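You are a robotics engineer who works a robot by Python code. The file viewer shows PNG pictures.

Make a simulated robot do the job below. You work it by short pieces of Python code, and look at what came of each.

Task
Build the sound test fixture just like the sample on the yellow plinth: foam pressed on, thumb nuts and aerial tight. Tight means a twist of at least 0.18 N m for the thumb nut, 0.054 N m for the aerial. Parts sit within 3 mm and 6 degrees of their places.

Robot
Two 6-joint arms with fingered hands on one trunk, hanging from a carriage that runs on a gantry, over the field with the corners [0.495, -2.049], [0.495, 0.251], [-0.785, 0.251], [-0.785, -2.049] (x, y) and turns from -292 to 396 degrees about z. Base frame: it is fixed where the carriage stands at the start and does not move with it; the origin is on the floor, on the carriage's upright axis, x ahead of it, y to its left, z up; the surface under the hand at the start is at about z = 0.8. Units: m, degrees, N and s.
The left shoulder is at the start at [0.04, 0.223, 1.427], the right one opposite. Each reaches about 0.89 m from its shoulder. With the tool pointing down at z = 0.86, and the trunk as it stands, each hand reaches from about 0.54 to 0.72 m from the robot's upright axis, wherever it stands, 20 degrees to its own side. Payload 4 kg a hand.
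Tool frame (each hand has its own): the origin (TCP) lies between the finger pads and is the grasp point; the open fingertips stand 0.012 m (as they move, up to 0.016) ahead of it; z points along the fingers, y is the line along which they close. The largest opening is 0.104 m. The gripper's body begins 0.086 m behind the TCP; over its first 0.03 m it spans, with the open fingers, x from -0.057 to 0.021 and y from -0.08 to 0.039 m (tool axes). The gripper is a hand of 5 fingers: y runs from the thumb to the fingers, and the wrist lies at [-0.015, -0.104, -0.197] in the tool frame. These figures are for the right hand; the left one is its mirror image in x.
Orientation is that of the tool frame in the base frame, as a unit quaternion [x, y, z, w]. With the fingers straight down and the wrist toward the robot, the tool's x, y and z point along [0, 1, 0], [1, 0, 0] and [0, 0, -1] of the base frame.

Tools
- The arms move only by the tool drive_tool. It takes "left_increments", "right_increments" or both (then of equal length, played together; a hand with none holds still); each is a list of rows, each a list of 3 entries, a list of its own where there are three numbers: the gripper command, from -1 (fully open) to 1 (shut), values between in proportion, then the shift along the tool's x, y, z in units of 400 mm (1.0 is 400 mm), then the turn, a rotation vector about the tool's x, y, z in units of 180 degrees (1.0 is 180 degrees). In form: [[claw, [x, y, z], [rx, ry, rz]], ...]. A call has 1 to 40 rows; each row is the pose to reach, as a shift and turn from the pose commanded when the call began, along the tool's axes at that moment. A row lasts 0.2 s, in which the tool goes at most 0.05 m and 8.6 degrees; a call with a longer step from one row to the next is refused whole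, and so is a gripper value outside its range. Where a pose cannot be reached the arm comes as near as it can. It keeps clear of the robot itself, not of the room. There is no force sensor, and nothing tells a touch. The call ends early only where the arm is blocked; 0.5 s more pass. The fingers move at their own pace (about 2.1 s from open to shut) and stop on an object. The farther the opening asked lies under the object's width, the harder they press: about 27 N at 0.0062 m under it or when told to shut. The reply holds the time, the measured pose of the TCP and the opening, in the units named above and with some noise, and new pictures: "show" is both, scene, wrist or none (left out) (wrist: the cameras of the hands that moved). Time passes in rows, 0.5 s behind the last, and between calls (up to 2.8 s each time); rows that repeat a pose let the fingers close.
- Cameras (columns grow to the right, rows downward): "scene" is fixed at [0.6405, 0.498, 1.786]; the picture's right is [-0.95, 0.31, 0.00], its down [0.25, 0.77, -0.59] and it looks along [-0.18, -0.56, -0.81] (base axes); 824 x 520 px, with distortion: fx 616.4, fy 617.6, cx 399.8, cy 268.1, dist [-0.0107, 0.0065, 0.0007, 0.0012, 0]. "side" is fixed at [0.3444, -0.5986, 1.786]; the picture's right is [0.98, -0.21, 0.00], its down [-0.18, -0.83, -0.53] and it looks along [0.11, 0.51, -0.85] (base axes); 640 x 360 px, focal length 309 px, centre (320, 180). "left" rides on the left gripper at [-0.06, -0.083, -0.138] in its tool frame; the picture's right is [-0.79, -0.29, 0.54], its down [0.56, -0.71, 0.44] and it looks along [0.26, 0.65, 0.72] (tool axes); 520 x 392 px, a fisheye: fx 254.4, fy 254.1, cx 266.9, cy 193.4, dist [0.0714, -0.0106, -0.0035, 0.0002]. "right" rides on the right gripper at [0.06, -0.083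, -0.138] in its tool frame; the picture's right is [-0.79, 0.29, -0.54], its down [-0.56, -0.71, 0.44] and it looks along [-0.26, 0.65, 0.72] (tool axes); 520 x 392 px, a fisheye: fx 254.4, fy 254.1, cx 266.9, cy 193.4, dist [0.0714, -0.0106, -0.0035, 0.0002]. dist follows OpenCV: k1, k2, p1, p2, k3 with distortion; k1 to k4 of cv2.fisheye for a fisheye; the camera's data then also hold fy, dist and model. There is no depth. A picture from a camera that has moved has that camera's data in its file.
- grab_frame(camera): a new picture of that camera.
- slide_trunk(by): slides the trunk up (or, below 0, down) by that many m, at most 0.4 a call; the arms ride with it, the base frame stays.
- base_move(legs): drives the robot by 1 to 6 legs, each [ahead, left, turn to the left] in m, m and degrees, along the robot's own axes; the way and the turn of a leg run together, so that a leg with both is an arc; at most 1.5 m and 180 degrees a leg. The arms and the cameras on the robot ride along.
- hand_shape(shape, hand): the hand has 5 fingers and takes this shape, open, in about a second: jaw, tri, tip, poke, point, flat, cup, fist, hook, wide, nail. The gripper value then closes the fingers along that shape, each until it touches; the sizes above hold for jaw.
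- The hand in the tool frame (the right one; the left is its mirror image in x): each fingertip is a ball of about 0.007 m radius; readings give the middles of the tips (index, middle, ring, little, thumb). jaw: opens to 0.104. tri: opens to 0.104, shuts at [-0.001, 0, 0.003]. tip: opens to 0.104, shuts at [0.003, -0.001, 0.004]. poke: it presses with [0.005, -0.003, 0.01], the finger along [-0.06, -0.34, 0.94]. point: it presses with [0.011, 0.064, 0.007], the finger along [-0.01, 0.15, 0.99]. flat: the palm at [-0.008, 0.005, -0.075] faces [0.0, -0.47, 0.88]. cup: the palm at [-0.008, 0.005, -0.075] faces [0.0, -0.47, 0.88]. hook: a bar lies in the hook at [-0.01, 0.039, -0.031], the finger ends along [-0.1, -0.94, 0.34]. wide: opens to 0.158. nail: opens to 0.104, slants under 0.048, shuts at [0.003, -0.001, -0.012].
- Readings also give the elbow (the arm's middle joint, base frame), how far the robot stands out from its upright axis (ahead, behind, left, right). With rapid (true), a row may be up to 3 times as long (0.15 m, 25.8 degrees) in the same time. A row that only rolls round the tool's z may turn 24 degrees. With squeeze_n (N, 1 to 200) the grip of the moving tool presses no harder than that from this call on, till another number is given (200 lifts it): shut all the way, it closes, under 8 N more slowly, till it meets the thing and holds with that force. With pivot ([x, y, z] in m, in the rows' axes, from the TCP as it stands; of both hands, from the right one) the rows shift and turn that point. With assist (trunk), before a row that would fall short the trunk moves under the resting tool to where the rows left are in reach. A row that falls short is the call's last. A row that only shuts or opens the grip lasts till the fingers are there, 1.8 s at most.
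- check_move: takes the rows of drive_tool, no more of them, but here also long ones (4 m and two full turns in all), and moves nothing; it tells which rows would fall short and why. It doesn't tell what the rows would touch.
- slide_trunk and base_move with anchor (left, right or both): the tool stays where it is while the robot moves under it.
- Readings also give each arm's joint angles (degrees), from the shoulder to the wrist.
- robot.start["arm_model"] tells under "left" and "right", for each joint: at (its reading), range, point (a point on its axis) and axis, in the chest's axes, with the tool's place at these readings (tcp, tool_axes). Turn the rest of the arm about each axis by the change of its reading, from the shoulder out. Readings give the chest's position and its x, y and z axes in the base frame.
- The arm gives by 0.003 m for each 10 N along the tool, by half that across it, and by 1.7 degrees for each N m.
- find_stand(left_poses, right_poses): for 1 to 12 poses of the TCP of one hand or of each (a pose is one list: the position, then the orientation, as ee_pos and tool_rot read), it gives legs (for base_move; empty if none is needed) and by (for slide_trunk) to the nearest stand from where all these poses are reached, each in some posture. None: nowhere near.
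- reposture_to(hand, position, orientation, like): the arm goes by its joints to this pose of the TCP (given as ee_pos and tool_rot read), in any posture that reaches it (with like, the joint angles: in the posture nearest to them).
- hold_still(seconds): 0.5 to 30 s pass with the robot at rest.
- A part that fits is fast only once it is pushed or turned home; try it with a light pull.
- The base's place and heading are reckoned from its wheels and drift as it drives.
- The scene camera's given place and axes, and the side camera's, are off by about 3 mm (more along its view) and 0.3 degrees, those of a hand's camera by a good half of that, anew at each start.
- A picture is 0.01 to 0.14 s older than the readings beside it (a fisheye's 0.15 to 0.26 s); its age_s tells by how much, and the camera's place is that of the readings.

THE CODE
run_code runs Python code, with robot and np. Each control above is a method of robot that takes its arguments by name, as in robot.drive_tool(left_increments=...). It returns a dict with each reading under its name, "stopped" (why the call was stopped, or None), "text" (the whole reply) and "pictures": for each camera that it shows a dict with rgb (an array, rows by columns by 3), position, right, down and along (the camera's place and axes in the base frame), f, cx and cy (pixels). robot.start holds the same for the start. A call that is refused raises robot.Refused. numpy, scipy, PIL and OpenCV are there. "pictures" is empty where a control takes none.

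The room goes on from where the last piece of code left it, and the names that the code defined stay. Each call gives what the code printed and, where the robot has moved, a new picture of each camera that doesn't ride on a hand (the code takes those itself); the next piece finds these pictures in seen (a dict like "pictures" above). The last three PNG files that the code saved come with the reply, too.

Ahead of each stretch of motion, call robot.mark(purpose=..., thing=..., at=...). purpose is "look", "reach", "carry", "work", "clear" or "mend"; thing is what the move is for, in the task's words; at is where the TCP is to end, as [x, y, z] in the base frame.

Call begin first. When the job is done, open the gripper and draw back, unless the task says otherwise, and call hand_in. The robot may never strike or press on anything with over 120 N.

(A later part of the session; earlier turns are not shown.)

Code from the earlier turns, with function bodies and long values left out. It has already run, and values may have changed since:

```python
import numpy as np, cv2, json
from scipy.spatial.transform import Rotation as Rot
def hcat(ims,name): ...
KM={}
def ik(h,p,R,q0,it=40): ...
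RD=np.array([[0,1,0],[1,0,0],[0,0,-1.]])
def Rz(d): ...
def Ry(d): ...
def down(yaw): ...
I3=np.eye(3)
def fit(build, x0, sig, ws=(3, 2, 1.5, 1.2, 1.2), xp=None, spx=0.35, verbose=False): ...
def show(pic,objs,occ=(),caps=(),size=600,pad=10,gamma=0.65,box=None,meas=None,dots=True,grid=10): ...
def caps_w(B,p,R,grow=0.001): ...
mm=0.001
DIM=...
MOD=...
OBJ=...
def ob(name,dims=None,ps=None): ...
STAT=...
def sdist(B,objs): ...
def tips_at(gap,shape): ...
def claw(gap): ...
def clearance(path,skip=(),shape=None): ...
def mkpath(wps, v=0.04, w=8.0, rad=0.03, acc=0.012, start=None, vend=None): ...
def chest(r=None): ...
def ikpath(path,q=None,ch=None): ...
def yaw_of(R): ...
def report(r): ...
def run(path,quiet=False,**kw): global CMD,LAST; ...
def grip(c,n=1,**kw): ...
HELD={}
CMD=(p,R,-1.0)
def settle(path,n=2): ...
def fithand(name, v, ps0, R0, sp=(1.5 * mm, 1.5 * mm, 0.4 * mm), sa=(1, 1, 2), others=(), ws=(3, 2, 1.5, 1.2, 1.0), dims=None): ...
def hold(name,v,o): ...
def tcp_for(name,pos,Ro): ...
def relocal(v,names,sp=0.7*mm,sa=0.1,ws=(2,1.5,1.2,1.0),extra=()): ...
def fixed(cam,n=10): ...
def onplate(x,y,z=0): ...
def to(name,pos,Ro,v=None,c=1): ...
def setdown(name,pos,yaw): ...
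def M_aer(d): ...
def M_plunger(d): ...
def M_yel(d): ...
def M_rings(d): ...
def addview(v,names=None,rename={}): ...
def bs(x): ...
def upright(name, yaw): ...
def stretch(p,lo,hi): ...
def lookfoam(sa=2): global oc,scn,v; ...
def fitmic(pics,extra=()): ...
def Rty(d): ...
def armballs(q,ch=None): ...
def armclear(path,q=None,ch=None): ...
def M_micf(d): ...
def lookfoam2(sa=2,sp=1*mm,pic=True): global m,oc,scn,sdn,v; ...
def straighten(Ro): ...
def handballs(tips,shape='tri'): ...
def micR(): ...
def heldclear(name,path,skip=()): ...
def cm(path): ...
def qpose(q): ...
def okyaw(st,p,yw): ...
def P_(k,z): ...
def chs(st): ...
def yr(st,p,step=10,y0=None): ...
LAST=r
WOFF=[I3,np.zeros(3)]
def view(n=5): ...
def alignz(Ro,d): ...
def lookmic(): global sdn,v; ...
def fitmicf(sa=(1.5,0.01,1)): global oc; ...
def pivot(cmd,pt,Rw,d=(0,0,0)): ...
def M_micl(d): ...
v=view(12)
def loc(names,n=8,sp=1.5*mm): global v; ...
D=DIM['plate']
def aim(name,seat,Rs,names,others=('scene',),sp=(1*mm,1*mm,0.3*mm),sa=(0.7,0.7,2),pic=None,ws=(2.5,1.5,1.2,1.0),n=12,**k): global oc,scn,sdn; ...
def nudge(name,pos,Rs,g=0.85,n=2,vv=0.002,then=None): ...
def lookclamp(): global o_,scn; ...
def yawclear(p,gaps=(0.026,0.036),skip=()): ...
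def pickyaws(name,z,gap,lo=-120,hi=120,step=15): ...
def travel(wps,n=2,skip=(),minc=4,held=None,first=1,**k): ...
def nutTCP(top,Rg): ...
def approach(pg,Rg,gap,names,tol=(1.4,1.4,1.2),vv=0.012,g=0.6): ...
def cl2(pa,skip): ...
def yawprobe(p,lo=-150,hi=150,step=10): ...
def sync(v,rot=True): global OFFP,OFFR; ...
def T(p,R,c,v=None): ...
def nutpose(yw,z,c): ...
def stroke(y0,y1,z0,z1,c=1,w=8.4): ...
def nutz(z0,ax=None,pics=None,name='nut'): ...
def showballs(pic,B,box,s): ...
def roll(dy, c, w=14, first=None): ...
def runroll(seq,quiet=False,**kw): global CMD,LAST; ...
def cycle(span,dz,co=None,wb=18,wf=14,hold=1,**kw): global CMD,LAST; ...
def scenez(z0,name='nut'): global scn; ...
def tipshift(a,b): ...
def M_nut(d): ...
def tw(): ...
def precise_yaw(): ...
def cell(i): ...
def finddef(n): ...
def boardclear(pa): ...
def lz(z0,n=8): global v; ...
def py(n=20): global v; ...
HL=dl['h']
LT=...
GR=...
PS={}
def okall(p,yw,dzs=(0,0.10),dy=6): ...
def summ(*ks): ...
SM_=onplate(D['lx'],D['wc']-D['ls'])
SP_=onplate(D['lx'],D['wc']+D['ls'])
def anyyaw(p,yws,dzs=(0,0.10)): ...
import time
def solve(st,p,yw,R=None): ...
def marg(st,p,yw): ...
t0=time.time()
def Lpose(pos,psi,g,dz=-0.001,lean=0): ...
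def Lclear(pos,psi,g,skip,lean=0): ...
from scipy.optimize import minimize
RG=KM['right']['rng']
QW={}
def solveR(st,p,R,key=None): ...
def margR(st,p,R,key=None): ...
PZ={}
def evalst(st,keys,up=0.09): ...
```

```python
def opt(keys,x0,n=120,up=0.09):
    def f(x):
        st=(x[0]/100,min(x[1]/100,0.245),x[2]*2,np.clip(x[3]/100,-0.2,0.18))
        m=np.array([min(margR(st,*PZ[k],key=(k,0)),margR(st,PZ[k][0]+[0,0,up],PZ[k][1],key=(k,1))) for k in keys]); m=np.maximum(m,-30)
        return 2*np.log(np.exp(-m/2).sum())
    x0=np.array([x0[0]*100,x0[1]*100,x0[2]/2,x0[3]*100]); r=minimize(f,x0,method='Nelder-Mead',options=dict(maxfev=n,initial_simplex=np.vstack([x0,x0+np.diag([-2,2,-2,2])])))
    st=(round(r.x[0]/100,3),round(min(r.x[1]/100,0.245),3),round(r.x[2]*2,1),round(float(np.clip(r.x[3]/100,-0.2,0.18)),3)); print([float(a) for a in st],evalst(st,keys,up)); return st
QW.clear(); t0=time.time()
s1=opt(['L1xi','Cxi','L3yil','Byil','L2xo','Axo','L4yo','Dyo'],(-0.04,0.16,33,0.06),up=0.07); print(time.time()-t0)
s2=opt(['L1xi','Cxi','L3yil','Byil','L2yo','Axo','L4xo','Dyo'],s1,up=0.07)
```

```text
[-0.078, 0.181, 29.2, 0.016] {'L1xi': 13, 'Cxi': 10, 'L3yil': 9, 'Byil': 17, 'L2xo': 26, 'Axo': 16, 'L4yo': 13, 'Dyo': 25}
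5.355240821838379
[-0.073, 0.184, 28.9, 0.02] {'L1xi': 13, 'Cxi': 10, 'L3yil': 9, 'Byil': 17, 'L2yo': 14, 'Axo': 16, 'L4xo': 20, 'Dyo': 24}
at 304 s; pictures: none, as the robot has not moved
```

```python
for st in[(-0.075,0.182,29,0.018),(-0.08,0.19,28,0.0),(-0.08,0.18,29,0.0),(-0.07,0.19,28,0.0)]:
    print(st,evalst(st,['L1xi','Cxi','L3yil','Byil','L2yo','L2xo','Axo','L4xo','L4yo','Dyo'],0.07))
st=(-0.075,0.182,29,0.018)
for n,p in dict(sp1=[0.5754,0.047,0.879],sp2=[0.5754,0.097,0.879],sp2u=[0.5754,0.097,0.99],SMlo=SM_+[0,0,0.065],SMhi=SM_+[0,0,0.165],SPlo=SP_+[0,0,0.065],SPhi=SP_+[0,0,0.165],br=[0.554,-0.159,0.833],brup=onplate(D['lx']+0.028,0.034,0.1),SMn=SM_+[0,0,0.098],SPn=SP_+[0,0,0.098],bush1=[0.295,0,0.834],bush2=[0.659,-0.1765,0.822],green=[0.454,0.104,0.86],red=[0.337,0.116,0.86],hole2=onplate(D['lx'],0.019,0.11),sock=onplate(0.06,0.107,0.05),nut3=[0.429,-0.431,0.828],nut4=[0.308,-0.487,0.828],aer=[0.576,-0.3455,0.87]).items(): print(n,yr(st,p),end='; ')
```

```text
(-0.075, 0.182, 29, 0.018) {'L1xi': 13, 'Cxi': 10, 'L3yil': 9, 'Byil': 17, 'L2yo': 14, 'L2xo': 26, 'Axo': 16, 'L4xo': 20, 'L4yo': 13, 'Dyo': 24}
(-0.08, 0.19, 28, 0.0) {'L1xi': 11, 'Cxi': 7, 'L3yil': 9, 'Byil': 16, 'L2yo': 15, 'L2xo': 24, 'Axo': 18, 'L4xo': 18, 'L4yo': 13, 'Dyo': 27}
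(-0.08, 0.18, 29, 0.0) {'L1xi': 10, 'Cxi': 7, 'L3yil': 9, 'Byil': 16, 'L2yo': 14, 'L2xo': 24, 'Axo': 18, 'L4xo': 19, 'L4yo': 13, 'Dyo': 27}
(-0.07, 0.19, 28, 0.0) {'L1xi': 10, 'Cxi': 5, 'L3yil': 9, 'Byil': 14, 'L2yo': 14, 'L2xo': 23, 'Axo': 17, 'L4xo': 18, 'L4yo': 12, 'Dyo': 26}
sp1 [-101, 99]; sp2 [-91, 99]; sp2u [-141, 149]; SMlo [-141, -1]; SMhi None; SPlo [-101, 169]; SPhi [-71, -1]; br [-101, 59]; brup [-101, 9]; SMn [89, 199]; SPn [-91, 169]; bush1 [-131, 169]; bush2 None; green [-141, 189]; red [9, 159]; hole2 [-101, -11]; sock [-131, 169]; nut3 [-101, -21]; nut4 None; aer [-71, -1];
at 304 s; pictures: none, as the robot has not moved
```

```python
def arcleg(tx,ty,th):
    c,A=chest(); h0=np.degrees(np.arctan2(A[1,0],A[0,0])); d=A.T@np.array([tx-c[0],ty-c[1],0]); t=np.radians(th-h0)
    k=1 if abs(t)<1e-4 else (t/2)/np.sin(t/2); a=k*(Rz(-(th-h0)/2)@d); return [float(a[0]),float(a[1]),float(th-h0)]
def arcposes(leg,cmd=None,n=15):
    c,A=chest(); p,R,cl=cmd or CMD; out=[]
    for s in np.linspace(0,1,n):
        t=np.radians(leg[2]*s); k=1 if abs(t)<1e-4 else np.sin(t/2)/(t/2); d=A@(k*s*(Rz(leg[2]*s/2)@np.array([leg[0],leg[1],0]))); Q=Rz(leg[2]*s)
        out.append((c+d+Q@(p-c),Q@R,cl))
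    return out
def drive(tx,ty,th,minc=10):
    global CMD,LAST
    leg=arcleg(tx,ty,th); pa=arcposes(leg); c=clearance(pa); print('leg',np.round(leg,3),'hand ends',pa[-1][0].round(3),'clear',{k:float(x) for k,x in c.items()}); assert min(c.values())>minc
    if HELD: hc=heldclear(list(HELD)[0],pa); print(hc); assert min(hc.values())>minc
    c0,A0=chest(); r=robot.base_move(legs=[leg]); LAST=r; c1,A1=chest(); Q=A1@A0.T
    CMD=(np.r_[(c1+Q@(CMD[0]-c0))[:2],CMD[0][2]],Q@CMD[1],CMD[2]); print(r['stopped'],'chest',c1,'heading %.2f'%np.degrees(np.arctan2(A1[1,0],A1[0,0])),r['robot x, y, heading']); report(r)
def slide(by):
    global CMD,LAST
    r=robot.slide_trunk(by=by); LAST=r; CMD=(CMD[0]+[0,0,by],CMD[1],CMD[2]); print(r['stopped'],chest()[0]); report(r)
def shape(s):
    global CMD,LAST
    r=robot.hand_shape(shape=s,hand='right'); LAST=r; CMD=(CMD[0],CMD[1],-1); print(r['right_finger_gap'],r['right_fingertips'])
robot.mark(purpose='clear',thing='thumb nut',at=[0.46,-0.27,0.96])
travel([(CMD[0]+[0,0,0.03],CMD[1],CMD[2]),(np.array([0.465,-0.275,0.958]),down(-100),claw(0.04))],n=0,first=2,rad=0.02)
p,R=PZ['L1xi']; robot.mark(purpose='reach',thing='white corner',at=p.tolist())
drive(-0.08,0.18,29)
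shape('tip')
```

```text
rows 5 every row is in reach hand {'nut1': 44.7, 'plate': 51.7, 'nut2': 57.3} held None arm 79 step 6.0 q [-3.0, -2.0, 105.0, -40.0, -105.0, 90.0]
t 305.5 pos [ 0.4644 -0.2768  0.9599] yaw -99.9 | off mm [-0.6 -1.8  1.9] deg [0.35 0.08 0.13] gap 38.2 tips [[7.9, 27.7, 4.4], [-10.7, 27.1, 4.4], [0.1, -26.0, 3.3]] 
leg [-0.17   0.134 29.   ] hand ends [0.404 0.027 0.958] clear {'plate': 59.4, 'nut1': 67.2, 'nut2': 79.0}
None chest [-0.0767  0.1774  1.4276] heading 29.91 [-0.0758, 0.1782, 29.9]
t 307.7 pos [0.41   0.0299 0.9599] yaw -70.0 | off mm [ 0.  -1.8  1.9] deg [0.18 0.28 0.13] gap 38.2 tips [[7.9, 27.7, 4.4], [-10.7, 27.1, 4.4], [0.1, -26.0, 3.3]] 
0.0958 [[0.0107, 0.0529, 0.0048], [-0.0099, -0.004, -0.0429], [-0.0258, -0.0061, -0.0559], [-0.043, -0.0098, -0.0626], [-0.0002, -0.0587, 0.0016]]
at 309 s; pictures: scene, side
```

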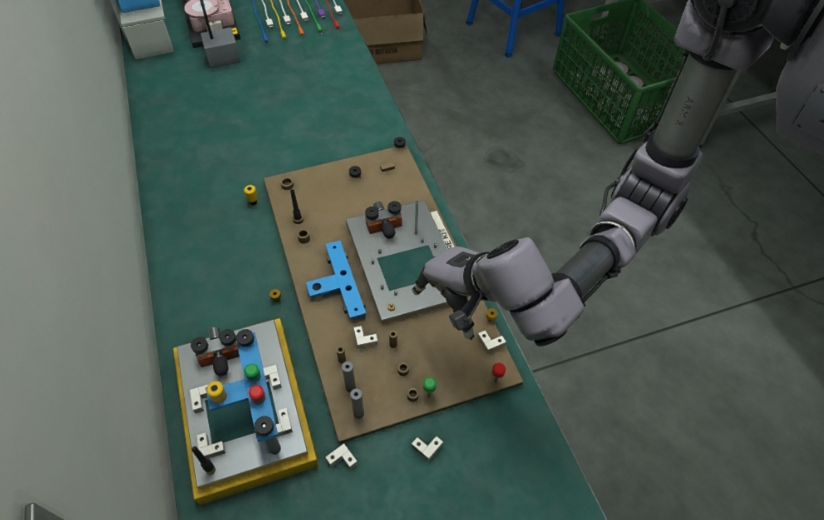

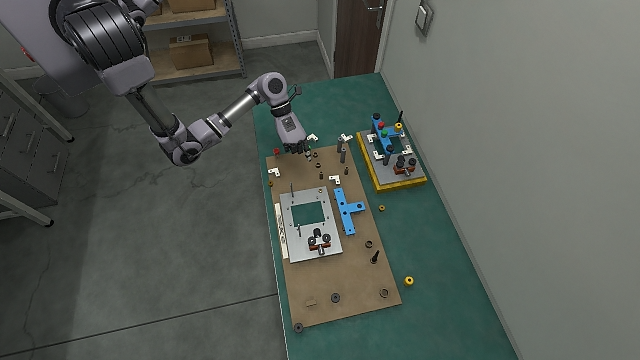

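```python
ALL=['plate','bridge','L1','L2','L3','L4','sp1','sp2','tube1','tube2','ringb1','ringb2','green','red','bush1','bush2','ringy','ringa','aer','yel','ringm','nut1','nut2','nut3','nut4','cradle']
def rebase(names=None,sp=4*mm,sa=0.5,store=True):
    global v
    names=[k for k in (names or ALL) if k in OBJ and k not in HELD]
    v=view(12); relocal(v,names,sp=sp,sa=sa,ws=(8,6,4,3,2,1.5,1.2,1))
    dy=Rot.from_matrix(v['R']@v['R0'].T).as_rotvec()[2]; Q=Rz(np.degrees(dy)); print('drift',((v['p']-v['p0'])*1e3).round(1),'yaw %.2f'%np.degrees(dy))
    if store:
        d=v['p']-Q@v['p0']; d[2]=0; WOFF[0]=Q@WOFF[0]; WOFF[1]=Q@WOFF[1]+d; print('WOFF yaw %.2f'%np.degrees(np.arctan2(WOFF[0][1,0],WOFF[0][0,0])),WOFF[1])
    sync(v); v['caps']=caps_w(handballs(v['tips']),v['p'],v['R'],0.0005)
print(WOFF, finddef('TW'), finddef('withcaps'))
rebase(store=False)
show(v['c'],[ob(k) for k in ALL],caps=v['caps'],size=1100,box=(0,0,520,392),grid=50).save('a.png')
```

```text
[array([[1., 0., 0.],
       [0., 1., 0.],
       [0., 0., 1.]]), array([-0.0013,  0.002 ,  0.    ])] def TW(cam):
    R=camR(cam).T@CR; return cam['position']-R@CT2,R
 def withcaps(pic,r=None,grow=0.0015):
    r=r or LAST; p,R=tool_from(pic); pic['tips']=np.array(r['right_fingertips']); pic['caps']=caps_w(handballs(pic['tips']),p,R,grow); pic['tcp_read']=pose(r); prep(pic); return pic

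relocal tcp shift [-1.83 -0.74 -0.89] [ 0.08 -0.1   0.11] n 1264 med 0.23
drift [-1.8 -0.7 -0.9] yaw -0.00
true [0.4095 0.0301 0.9594] yaw -69.99 OFF [ 0.5  0.1 -1.5] [-0.2  -0.29 -0.1 ]
at 316 s; pictures: a.png
```

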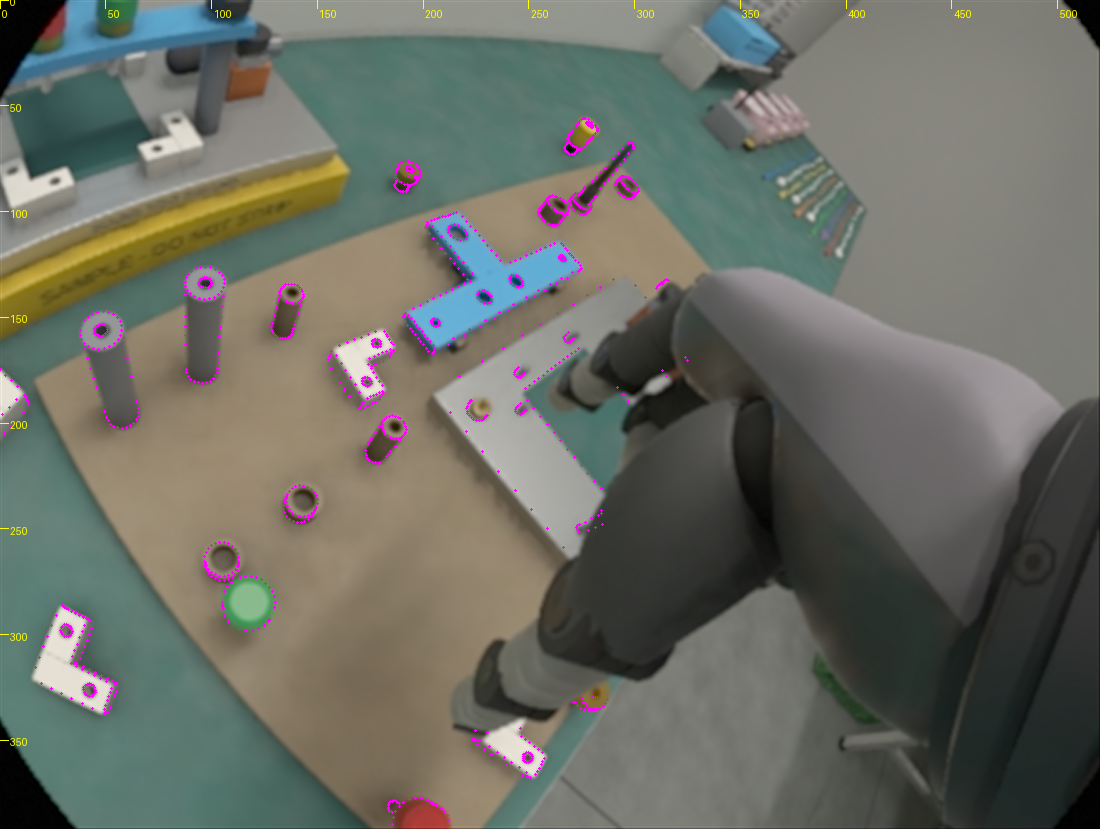

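```python
WOFF[1]=WOFF[1]+np.array([-0.0015,-0.0006,0]); OFFP=np.array([0.3,0,-1.7])*mm; OFFR=I3
GR['xi']=((0.0295,0.0073),90,'tip',0.025); GR['yi']=((0.0073,0.029),0,'tip',0.025); GR['xop']=((0.028,0.0073),-90,'tip',0.025); GR['yop']=((0.0073,0.028),180,'tip',0.025)
pg,Rg=Lpose(OBJ['L1'][1:4],OBJ['L1'][4],'xi'); cg=claw(0.025)
travel([T(pg+[-0.03,0.012,0.085],down(-88),claw(0.04)),T(pg+[0,0,0.045],Rg,cg),T(pg+[0,0,0.016],Rg,cg,0.012)],rad=0.03,skip=('L1',))
LM=[k for k in ALL if k not in('L1',)]
loc(LM,10)
oc=fithand('L1',v,np.array(OBJ['L1'][1:4]),Rz(OBJ['L1'][4]),sp=(1.5*mm,1.5*mm,0.2*mm),sa=(.01,.01,2)); print(oc[2],yaw_of(oc[1]@RD) if 0 else np.degrees(np.arctan2(oc[1][1,0],oc[1][0,0])),(v['p']-pg)*1e3)
B=caps_w(handballs(v['tips']),v['p'],v['R'],0)
hcat([show(v['c'],[oc]+[ob(k) for k in LM],caps=v['caps'],size=700,box=(120,100,380,340),grid=50),showballs(v['c'],B,(200,150,340,330),3.5)],'a.png')
```

```text
rows 11 every row is in reach hand {'stat': 17.3, 'tube2': 18.2, 'plate': 23.5} held None arm 77 step 10.0 q [17.0, 10.0, 59.0, -21.0, -95.0, 122.0]
t 320.9 pos [ 0.5113 -0.0222  0.8424] yaw -95.5 | off mm [-0.7 -0.1  0.2] deg [ 0.25  0.33 -0.  ] gap 23.0 tips [[7.5, 18.1, 5.0], [-10.4, -3.8, -46.6], [-0.6, -21.3, 4.0]] 
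relocal tcp shift [0.45 0.69 0.08] [-0.01  0.01 -0.03] n 935 med 0.23
true [ 0.5103 -0.0223  0.8425] yaw -95.51 OFF [ 1.  -1.2 -0.3] [-0.24 -0.43  0.01]
L1 shift [-0.05 -0.26 -0.09] rot [ 0.   -0.    0.11] n 86 med 0.25 sd [0.11 0.14 0.18] [0.01 0.01 0.23]
[ 0.543  -0.0195  0.8288] 174.6076384525017 [-0.7093  1.2201 14.5513]
Traceback (most recent call last):
  File "code138", line 10, in <module>
    hcat([show(v['c'],[oc]+[ob(k) for k in LM],caps=v['caps'],size=700,box=(120,100,380,340),grid=50),showballs(v['c'],B,(200,150,340,330),3.5)],'a.png')
                                                                                                      ~~~~~~~~~^^^^^^^^^^^^^^^^^^^^^^^^^^^^^^^^
  File "code96", line 11, in showballs
    for (a,b),q in zip((uv-box[:2])*s,r*s): cv2.circle(m,(int(a),int(b)),int(q),1,-1)
                                            ~~~~~~~~~~^^^^^^^^^^^^^^^^^^^^^^^^^^^^^^^
cv2.error: OpenCV(4.12.0) /io/opencv/modules/imgproc/src/drawing.cpp:1912: error: (-215:Assertion failed) radius >= 0 && thickness <= MAX_THICKNESS && 0 <= shift && shift <= XY_SHIFT in function 'circle'
at 321 s; pictures: scene, side
```

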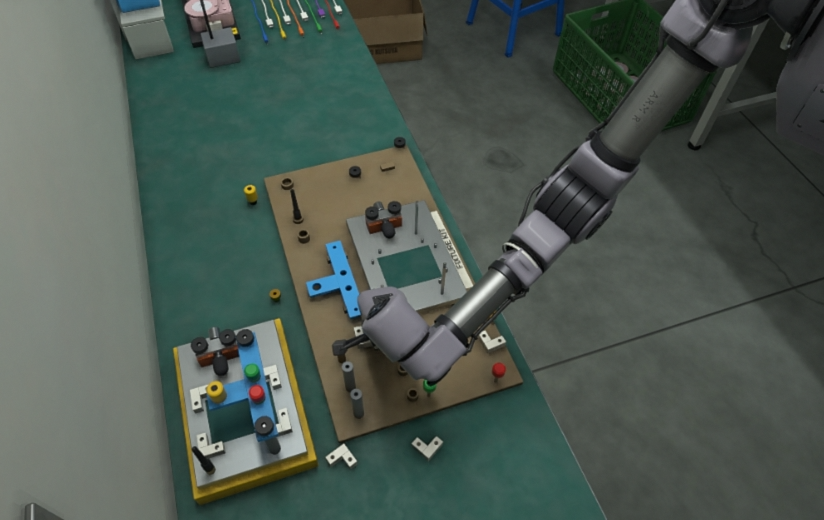

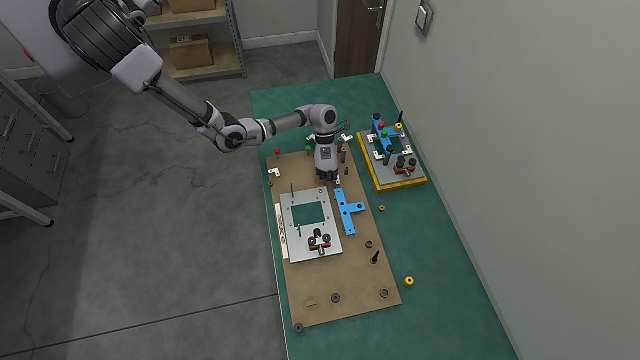

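```python
Bt=np.c_[np.array(v['tips'])[[0,4]]@v['R'].T+v['p'],[0.007,0.0073]]
hcat([show(v['c'],[oc]+[ob(k) for k in LM],caps=v['caps'],size=700,box=(120,100,380,340),grid=50),showballs(v['c'],Bt,(200,180,320,300),5)],'a.png')
```

```text
at 321 s; pictures: a.png
```

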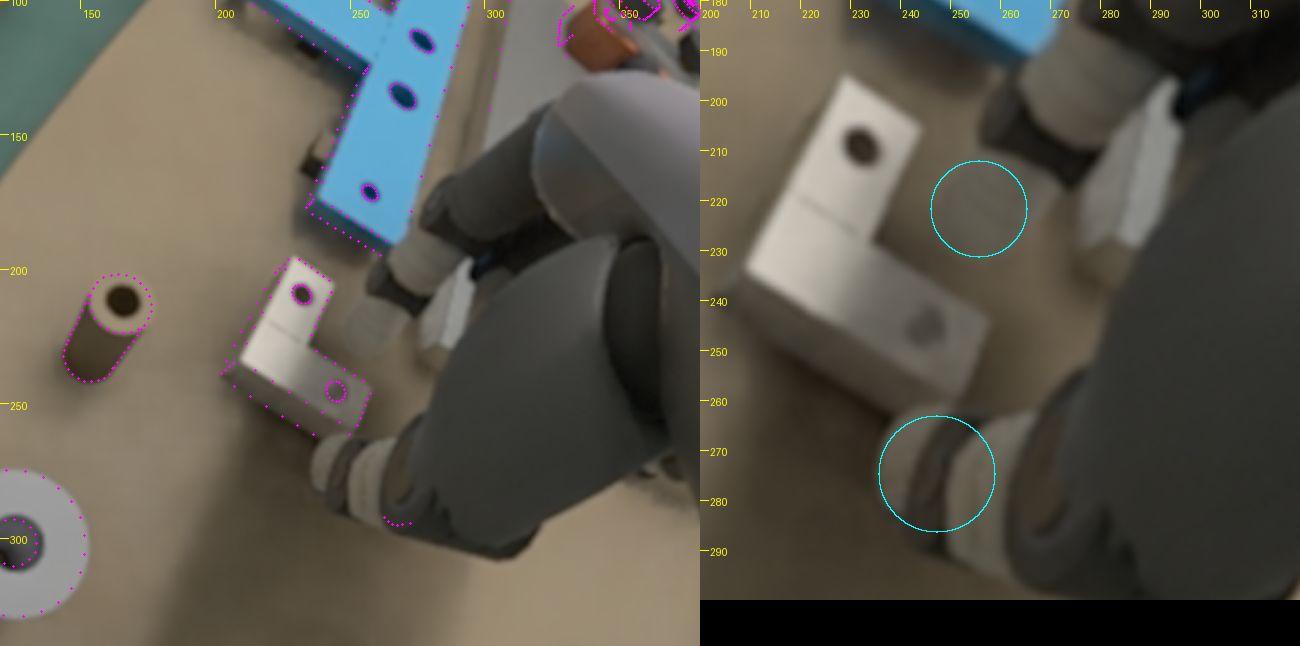

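```python
def tips_at(gap,shape):
    f=np.clip(gap/0.104,0,1)
    a=np.array([[0.006,0.007,0.004],[-0.01,0.007,0.004],[-0.0257,-0.0076,-0.0504],[-0.0423,-0.0104,-0.055],[0,-0.008,0.003]]); b=a.copy()
    b[[0,1,4]]=[[0.011,0.058,0.003],[-0.0105,0.059,0.004],[0,-0.059,0.002]]
    t=a+f*(b-a)
    if shape in('tip','nail'): t[1]=[-0.0102,-0.004,-0.045]; t[0,2]=0.0048; t[4,2]=0.0035; t[[0,4],1]-=0.001
    return t
PC=np.array([0.0032,-0.0012,0.004])   # middle of the two tips in the pinch
SL=-13
def Lpose(pos,psi,g,dz=-0.0048,lean=0,sl=None):
    c,de,sh,gap=GR[g]; sl=SL if sl is None else sl
    R=down(psi+de)@Ry(-lean)@Rz(-sl); ctr=np.array(pos)+Rz(psi)@np.array([*c,dz])
    return ctr-R@PC,R
GR['xi']=((0.028,0.0073),90,'tip',0.025); GR['yi']=((0.0073,0.028),0,'tip',0.025)
OBJ['L1'][1:5]=[*oc[2],174.6]
st=(-0.0767,0.1774,29.9,0)
for SL in(0,-7,-13):
    PZ={}
    for n,g,ln in[('L1','xi',0),('L2','yop',0),('L4','xop',0),('L3','yi',25)]: PZ[n+g]=Lpose(OBJ[n][1:4],OBJ[n][4],g,lean=ln); print(n,Lclear(OBJ[n][1:4],OBJ[n][4],g,(n,),ln),end=' ')
    for n,g,ln in[('A','xop',0),('B','yi',25),('C','xi',0),('D','yop',0)]: PZ[n+g]=Lpose(*LT[n],g,lean=ln); print(n,Lclear(*LT[n],g,(),ln),end=' ')
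    QW.clear(); print('\n',SL,evalst(st,PZ,0.05),round(yaw_of(PZ['Cxi'][1])))
```

```text
L1 ('tube2', np.float64(6.4)) L2 ('bush1', np.float64(12.8)) L4 ('board', np.float64(29.0)) L3 ('other', np.float64(17.1)) A ('plate', np.float64(7.6)) B ('plate', np.float64(6.3)) C ('plate', np.float64(6.9)) D ('plate', np.float64(9.8)) 
 0 {'L1xi': 13, 'L2yop': 15, 'L4xop': 21, 'L3yi': 10, 'Axop': 17, 'Byi': -273, 'Cxi': 10, 'Dyop': 26} 0
L1 ('tube2', np.float64(4.5)) L2 ('bush1', np.float64(15.3)) L4 ('board', np.float64(27.4)) L3 ('other', np.float64(18.6)) A ('plate', np.float64(10.0)) B ('plate', np.float64(7.7)) C ('plate', np.float64(9.2)) D ('plate', np.float64(9.9)) 
 -7 {'L1xi': 10, 'L2yop': 13, 'L4xop': 22, 'L3yi': 10, 'Axop': 22, 'Byi': 19, 'Cxi': 13, 'Dyop': 31} -7
L1 ('tube2', np.float64(3.6)) L2 ('bush1', np.float64(17.5)) L4 ('board', np.float64(26.4)) L3 ('other', np.float64(20.9)) A ('plate', np.float64(10.0)) B ('plate', np.float64(10.1)) C ('plate', np.float64(10.1)) D ('plate', np.float64(9.4)) 
 -13 {'L1xi': 8, 'L2yop': 11, 'L4xop': 22, 'L3yi': 9, 'Axop': 26, 'Byi': 21, 'Cxi': 15, 'Dyop': 35} -13
at 321 s; pictures: none, as the robot has not moved
```

```python
SL=-10
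def yawR(R): return float(np.degrees(np.arctan2(R[1,0],R[0,0])))
pg,Rg=Lpose(OBJ['L1'][1:4],OBJ['L1'][4],'xi'); OFFP=np.array([0.7,-0.6,-0.9])*mm; OFFR=I3
approach(pg,Rg,0.025,LM+['L1'],vv=0.006,tol=(1.5,1.5,1.3))
grip(1,n=3,squeeze_n=12); loc(LM,12)
oc=fithand('L1',v,np.array(OBJ['L1'][1:4]),Rz(OBJ['L1'][4]),sp=(1.5*mm,1.5*mm,0.3*mm),sa=(2,2,4)); hold('L1',v,oc)
show(v['c'],[oc],caps=v['caps'],size=600,pad=15,gamma=0.8).save('a.png')
```

```text
clear {'stat': 2.0, 'L1': 3.3, 'tube2': 3.7}
relocal tcp shift [ 0.09  1.21 -0.29] [ 0.07  0.01 -0.12] n 928 med 0.26
true [ 0.5104 -0.025   0.8291] yaw -105.28 OFF [ 1.3 -0.1 -2. ] [-0.37 -0.29 -0.12]
error [-0.6 -0.5  1.1]
t 323.9 pos [ 0.5133 -0.0255  0.8279] yaw -105.3 | off mm [ 0.6 -1.7  0.8] deg [0.39 0.29 0.11] gap 10.7 tips [[5.5, 8.4, 3.9], [-10.2, -4.3, -55.2], [-1.5, -12.6, 2.2]] 
relocal tcp shift [ 0.18  1.35 -0.29] [ 0.05  0.01 -0.09] n 859 med 0.25
true [ 0.5105 -0.025   0.8292] yaw -105.20 OFF [ 1.3 -0.1 -2.1] [-0.33 -0.31 -0.2 ]
L1 shift [-2.29  4.12  0.04] rot [ 2.33 -0.37  8.  ] n 72 med 0.26 sd [0.21 0.17 0.27] [0.44 0.5  0.41]
 in hand [ 26.71 -17.18   0.26] axis [ 0.0006  0.0362 -0.9993]
at 324 s; pictures: scene, side, a.png
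```

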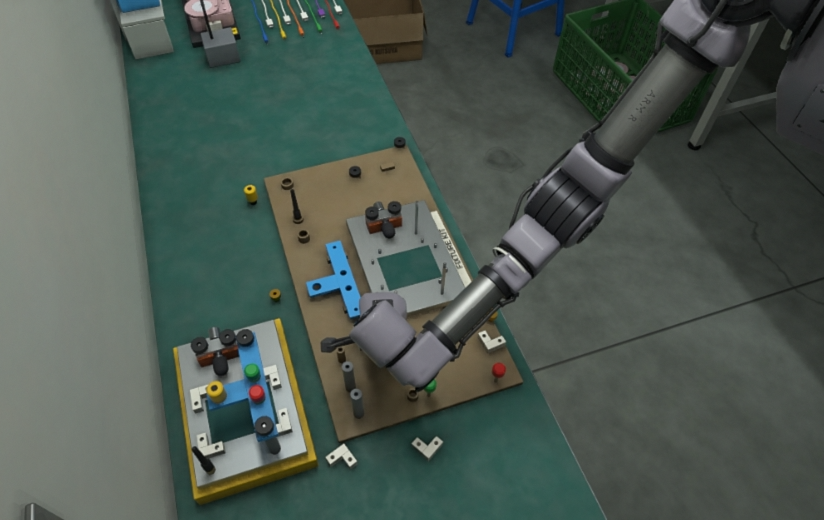

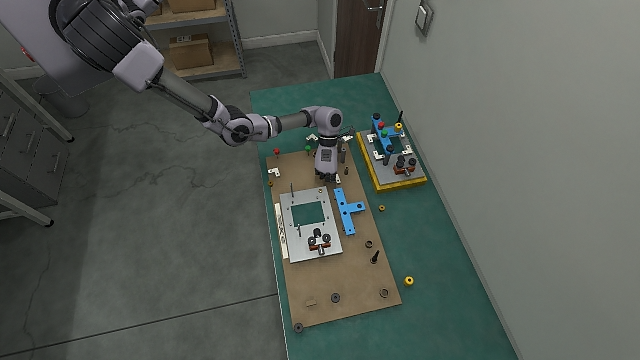

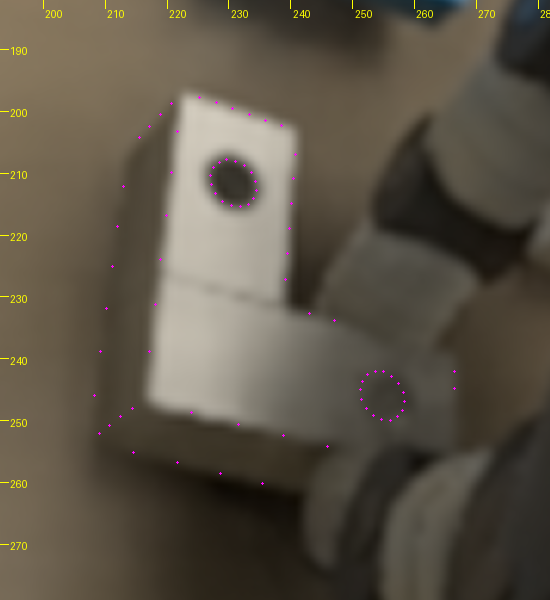

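```python
seat,psi=LT['C']; Rs=Rz(psi); OFFP=np.array([0,-0.5,-1.8])*mm; OFFR=I3
robot.mark(purpose='carry',thing='white corner',at=tcp_for('L1',seat,Rs)[0].tolist())
hv=to('L1',seat+[0,0,0.0115],Rs)
wps=[(CMD[0]+[0,0,0.05],CMD[1],1),(np.array([0.455,-0.095,0.89]),down(-50),1),(hv[0]+[0.04,-0.012,0.022],hv[1],1),(hv[0]+[0,0,0.012],hv[1],1),hv+(0.008,)]
travel(wps,rad=0.03,held='L1',first=2,w=8.3,minc=5)
LM=[k for k in ALL if k not in HELD]
aim('L1',seat,Rs,LM,others=('scene','side'),sa=(2,2,2),sp=(1*mm,1*mm,0.5*mm),pic=['plate'])
```

```text
rows 19 every row is in reach hand {'plate': 9.8, 'tube2': 25.6, 'stat': 30.5} held {'plate': 4.2, 'tube2': 22.9, 'stat': 26.3} arm 65 step 9.0 q [-45.0, 27.0, 106.0, -25.0, -46.0, 86.0]
t 327.9 pos [ 0.3398 -0.1229  0.8566] yaw -17.6 | off mm [ 0.2 -2.3  0.6] deg [0.26 0.32 0.16] gap 10.2 tips [[5.5, 8.4, 3.9], [-9.6, -3.2, -58.0], [0.9, -12.6, 2.4]] 
relocal tcp shift [1.29 0.03 0.11] [ 0.   -0.16  0.12] n 691 med 0.29
true [ 0.3398 -0.1218  0.8569] yaw -17.62 OFF [ 1.1  0.3 -0.8] [-0.09 -0.27 -0.11]
L1 shift [2.42 2.31 0.39] rot [-1.64 -0.57 -5.76] n 140 med 0.26 sd [0.11 0.15 0.26] [0.48 0.44 0.3 ]
 in hand [ 29.64 -15.56  -0.07] axis [ 0.0252  0.0193 -0.9995]
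 part - seat mm [ 1.26  1.51 10.97] rot [-1.54 -0.3  -5.65]
at 328 s; pictures: scene, side, a.png
```

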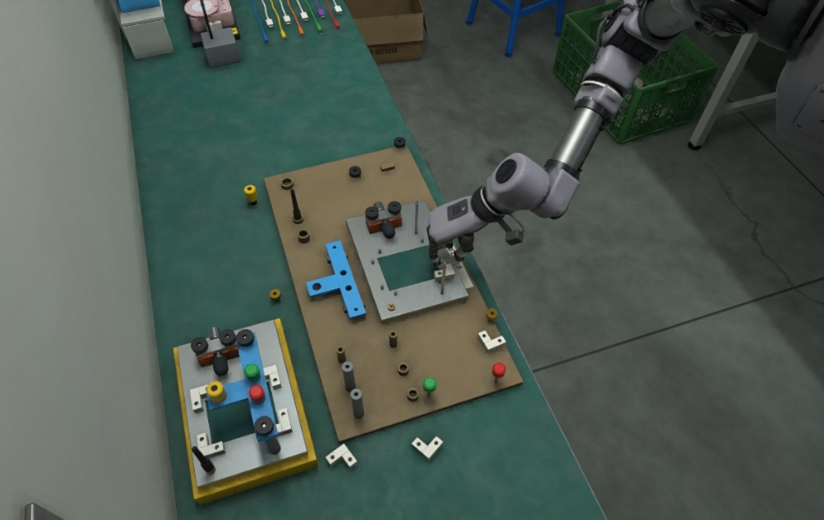

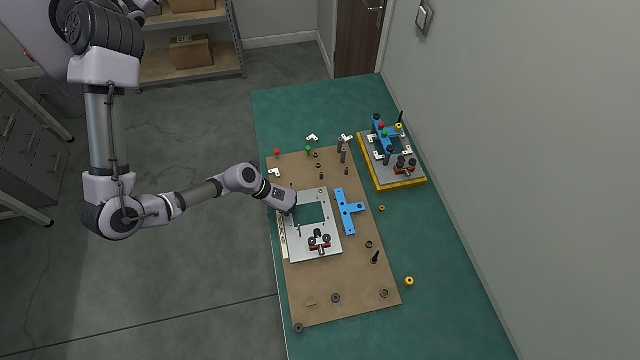

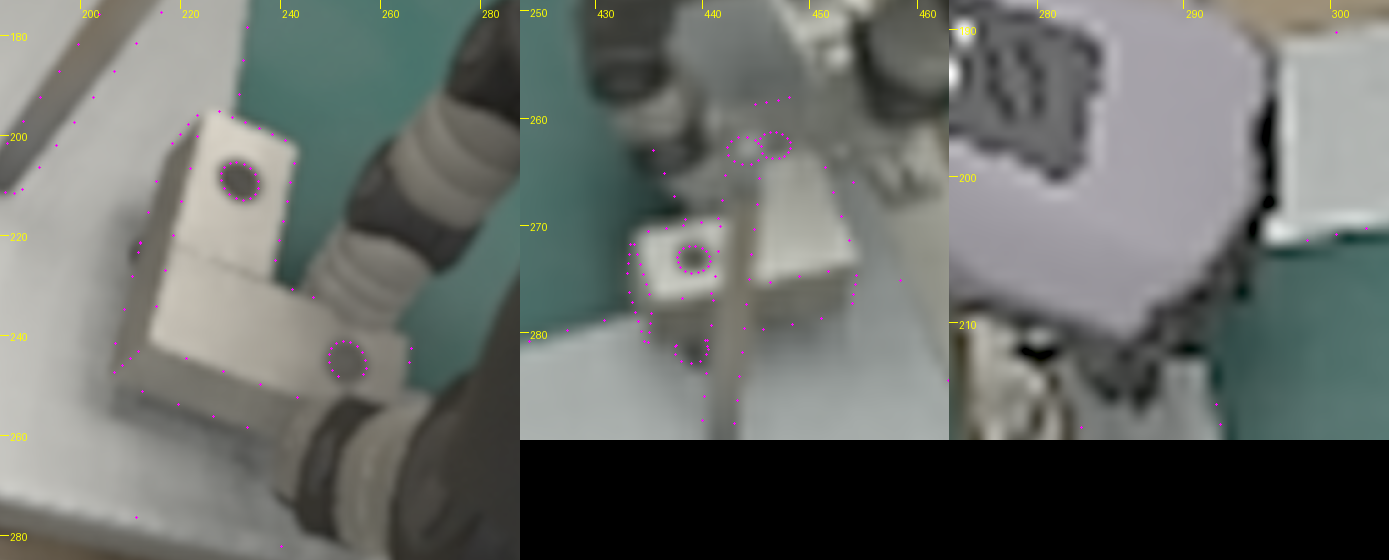

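```python
def holes(o,name='L'):
    d=DIM['L']; P=np.array([[d['ha'],d['hb'],-HL],[d['hb'],d['ha'],-HL]]); return P@o[1].T+o[2]
def herr(): print('  hole errors',((holes(oc)-holes((0,Rs,seat)))*1e3).round(2).tolist())
herr()
nudge('L1',seat+[0,0,0.0098],Rs,g=0.85,n=2)
aim('L1',seat,Rs,LM,others=('scene',),sa=(1.5,1.5,2),sp=(0.7*mm,0.7*mm,0.4*mm),pic=['plate']); herr()
```

```text
hole errors [[-1.4, 0.53, 11.75], [0.47, -1.53, 11.35]]
t 329.0 pos [ 0.3425 -0.1234  0.8546] yaw -12.1 | off mm [ 1.3 -2.   0.6] deg [0.2  0.05 0.01] gap 10.2 tips [[5.5, 8.4, 3.9], [-9.6, -3.2, -58.0], [0.9, -12.6, 2.4]] 
relocal tcp shift [ 1.11  0.14 -0.75] [ 0.03 -0.27  0.04] n 748 med 0.31
true [ 0.3416 -0.122   0.8556] yaw -12.27 OFF [ 0.9 -0.2 -1.6] [0.02 0.01 0.16]
L1 shift [-0.58 -0.18  0.01] rot [0.03 0.79 1.17] n 134 med 0.24 sd [0.11 0.14 0.23] [0.45 0.41 0.3 ]
 in hand [ 29.34 -16.09  -0.11] axis [ 0.0277  0.0329 -0.9991]
 part - seat mm [-0.56  0.46 10.53] rot [-0.08  0.51  0.91]
  hole errors [[-0.26, 0.55, 10.5], [-0.58, 0.87, 10.3]]
at 329 s; pictures: scene, side, a.png
```

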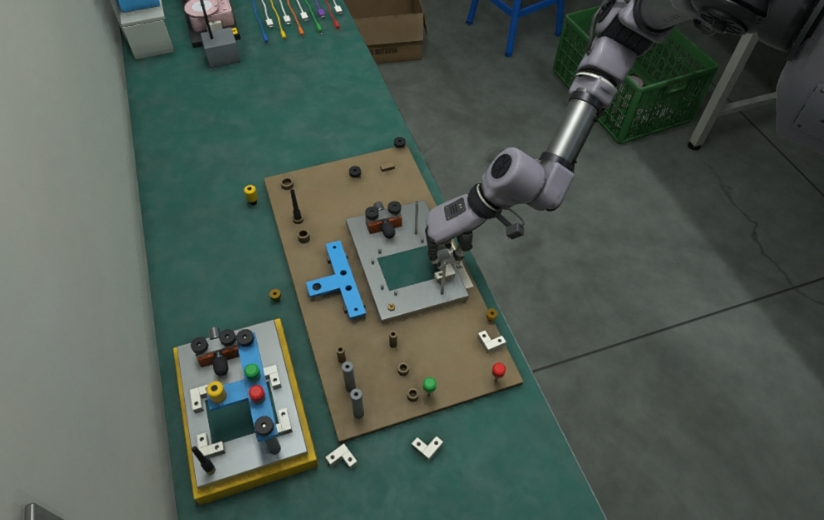

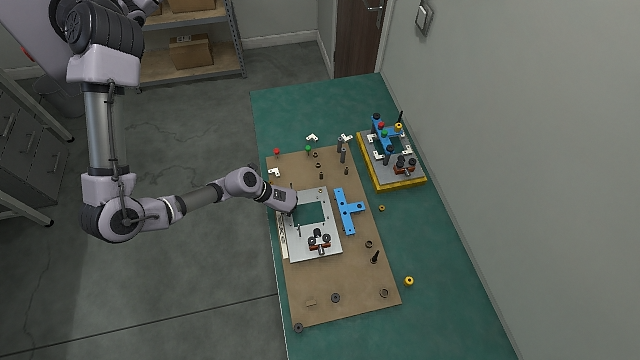

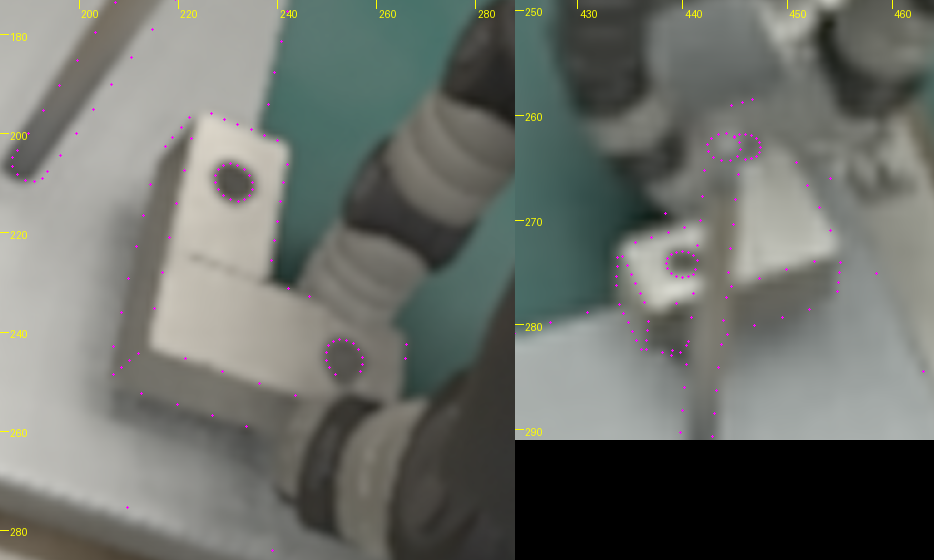

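```python
nudge('L1',seat+[0,0,0.009],Rs,g=0.75,n=2,then=[0,0,-0.006])
aim('L1',seat,Rs,LM,others=('scene',),sa=(2.5,2.5,2),sp=(0.7*mm,0.7*mm,0.8*mm),pic=['plate']); herr()
```

```text
t 330.3 pos [ 0.3414 -0.1235  0.8469] yaw -12.7 | off mm [ 0.1 -1.7  0.4] deg [0.03 0.33 0.34] gap 10.8 tips [[5.5, 8.4, 3.9], [-9.6, -3.2, -58.0], [0.6, -14.1, 1.7]] 
relocal tcp shift [ 0.91  0.48 -0.56] [ 0.   -0.26  0.11] n 734 med 0.29
true [ 0.3416 -0.1216  0.8477] yaw -12.80 OFF [ 1.  -1.1 -1.2] [ 0.25 -0.08 -0.21]
L1 shift [-0.48 -0.21  1.43] rot [1.77 0.73 0.1 ] n 139 med 0.20 sd [0.12 0.16 0.28] [0.44 0.51 0.33]
 in hand [ 29.06 -16.46  -1.56] axis [ 0.0004  0.0521 -0.9986]
 part - seat mm [-0.81  0.79  3.9 ] rot [1.53 0.82 0.47]
  hole errors [[-0.8, 1.26, 3.07], [-0.97, 1.42, 3.33]]
at 330 s; pictures: scene, side, a.png
```

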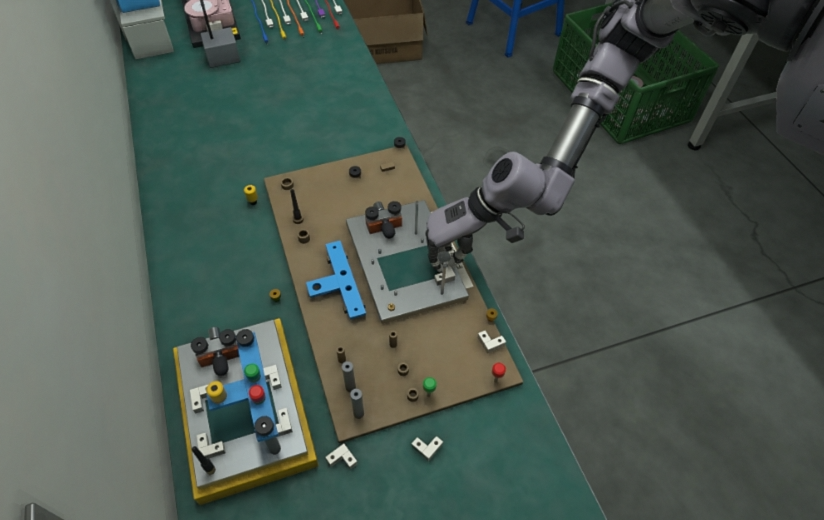

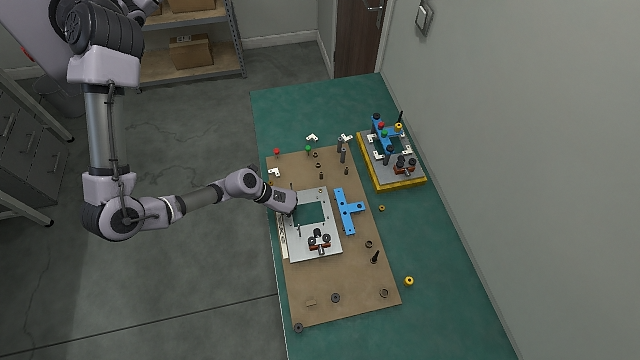

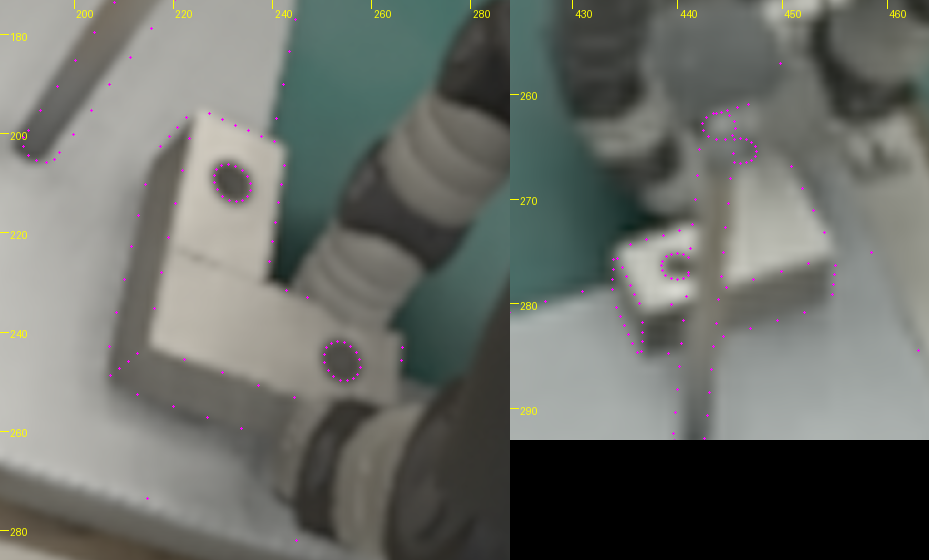

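```python
run(settle(mkpath([(CMD[0]+[0.0002,-0.0003,-0.0038],CMD[1],1)],v=0.002),2))
aim('L1',seat,Rs,LM,others=(),sa=(2.5,2.5,2),sp=(0.7*mm,0.7*mm,0.8*mm),pic=['plate']); herr()
def Lz(name,seat,Rs,pics,z0=0.0):
    # height and tilt of a corner, given that it stands on its pins
    pr=MOD['L'](DIM['L']); occ=[ob(k) for k in OBJ if k!=name and k not in HELD]; c=np.array([0.0173,0.0173,-HL])
    def bld(x):
        R=Rot.from_rotvec([x[3],x[4],x[5]]).as_matrix()@Rs; p=seat+Rs@c+x[:3]+[0,0,z0]-R@c
        return [(q,[(pr,R,p)],occ,v['caps']) for q in pics]
    x,inf=fit(bld,np.zeros(6),[0.15*mm,0.15*mm,3*mm,0.03,0.03,0.008],(3,2,1.5,1.2,1)); print('on pins: height %.2f sd %.2f'%((x[2]+z0)*1e3,inf['sd'][2]*1e3),'xy',(x[:2]*1e3).round(2),'rot',np.degrees(x[3:]).round(2),'med %.2f'%inf['med'],inf['n']); return x[2]+z0
Lz('L1',seat,Rs,[v['c']])
```

```text
t 331.2 pos [ 0.3428 -0.1224  0.8445] yaw -12.7 | off mm [ 1.3 -0.3  1.8] deg [-0.08  0.1   0.34] gap 11.0 tips [[5.9, 8.0, 2.8], [-9.6, -3.2, -58.0], [0.6, -14.1, 1.7]] 
relocal tcp shift [ 0.3   0.77 -0.24] [ 0.12 -0.15  0.21] n 707 med 0.30
true [ 0.3421 -0.1215  0.8452] yaw -12.77 OFF [ 0.7 -1.4 -2.5] [ 0.2  -0.14 -0.24]
L1 shift [-0.73  0.15 -0.8 ] rot [-2.21  0.56  0.39] n 71 med 0.24 sd [0.21 0.22 0.45] [0.5  0.49 0.35]
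 in hand [ 29.03 -17.23  -0.78] axis [ 0.0404  0.0531 -0.9978]
 part - seat mm [-1.01  0.96  0.59] rot [-0.63  1.45  0.86]
  hole errors [[-0.98, 0.91, 0.7], [-1.29, 1.2, -0.02]]
on pins: height -1.14 sd 0.25 xy [0.09 0.17] rot [-2.18  0.05  0.29] med 0.23 63
at 331 s; pictures: scene, side, a.png
```

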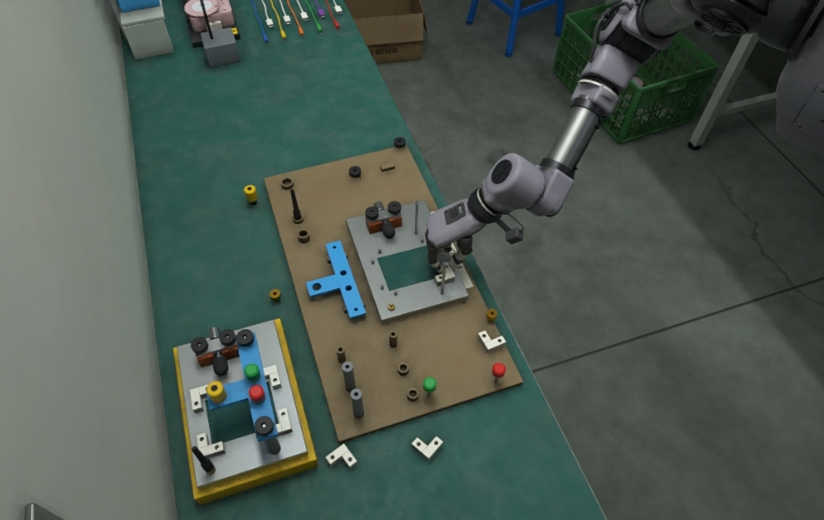

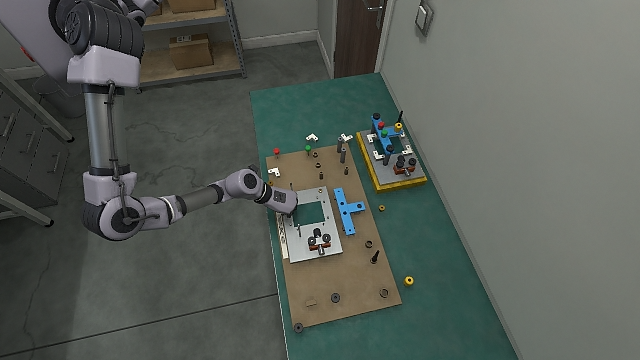

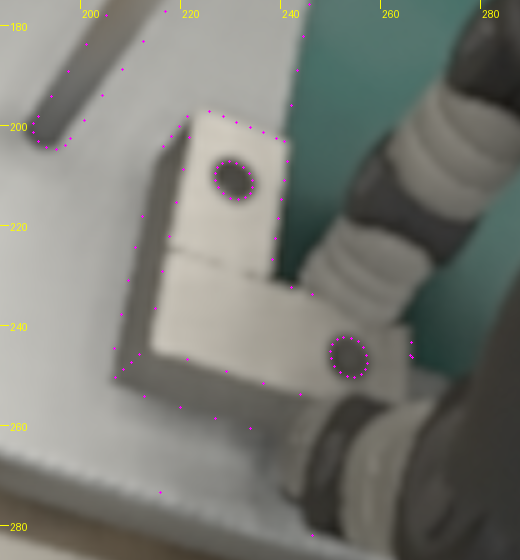

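```python
SL=-13; robot.mark(purpose='clear',thing='white corner',at=(CMD[0]+[0,0,0.1]).tolist())
run([(CMD[0]+[0,0,0.0008],CMD[1],cg)]*2,quiet=True,squeeze_n=12); setdown('L1',seat,psi)
loc([k for k in ALL if k!='L1'],12); scn=fixed('scene',25); Lz('L1',seat,Rs,[v['c']]); Lz('L1',seat,Rs,[scn])
hcat([show(v['c'],[ob('L1'),ob('plate')],caps=v['caps'],size=560,box=(180,170,300,290),grid=20),show(scn,[ob('L1'),ob('plate')],caps=v['caps'],size=500,box=(422,252,468,298))],'a.png')
pg,Rg=Lpose(OBJ['L2'][1:4],OBJ['L2'][4],'yop'); OFFP=np.array([0.5,-0.5,-1.2])*mm; OFFR=I3
wps=[(CMD[0]+[0,0,0.03],CMD[1],cg),(np.array([0.338,-0.115,0.955]),down(-12),cg),(np.array([0.328,0.01,0.955]),Rg,cg),T(pg+[0,0,0.06],Rg,cg),T(pg+[0,0,0.016],Rg,cg,0.012)]
pa=mkpath(wps,rad=0.03); print(len(pa),cm(pa),clearance(pa[2:],('L2',)),ikpath(pa))
```

```text
relocal tcp shift [ 0.56  0.78 -0.06] [ 0.18 -0.14  0.27] n 730 med 0.35
true [ 0.3424 -0.1219  0.8458] yaw -12.75 OFF [ 0.5 -1.  -2.3] [ 0.28 -0.18 -0.26]
on pins: height -0.64 sd 0.23 xy [0.13 0.22] rot [-2.09  0.16  0.09] med 0.21 69
on pins: height -0.02 sd 0.47 xy [-0.2  0.1] rot [-1.59 -2.67  0.38] med 0.16 73
14 every row is in reach {'stat': np.float64(17.2), 'bush1': np.float64(18.8), 'plate': np.float64(21.3)} {'err': np.float64(0.0), 'marg': [6.0, 11.0, 14.0, 135.0, 49.0, 73.0], 'step': 21.0, 'qend': [-32.0, 0.0, 107.0, -29.0, -48.0, 51.0]}
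at 333 s; pictures: scene, side, a.png
```

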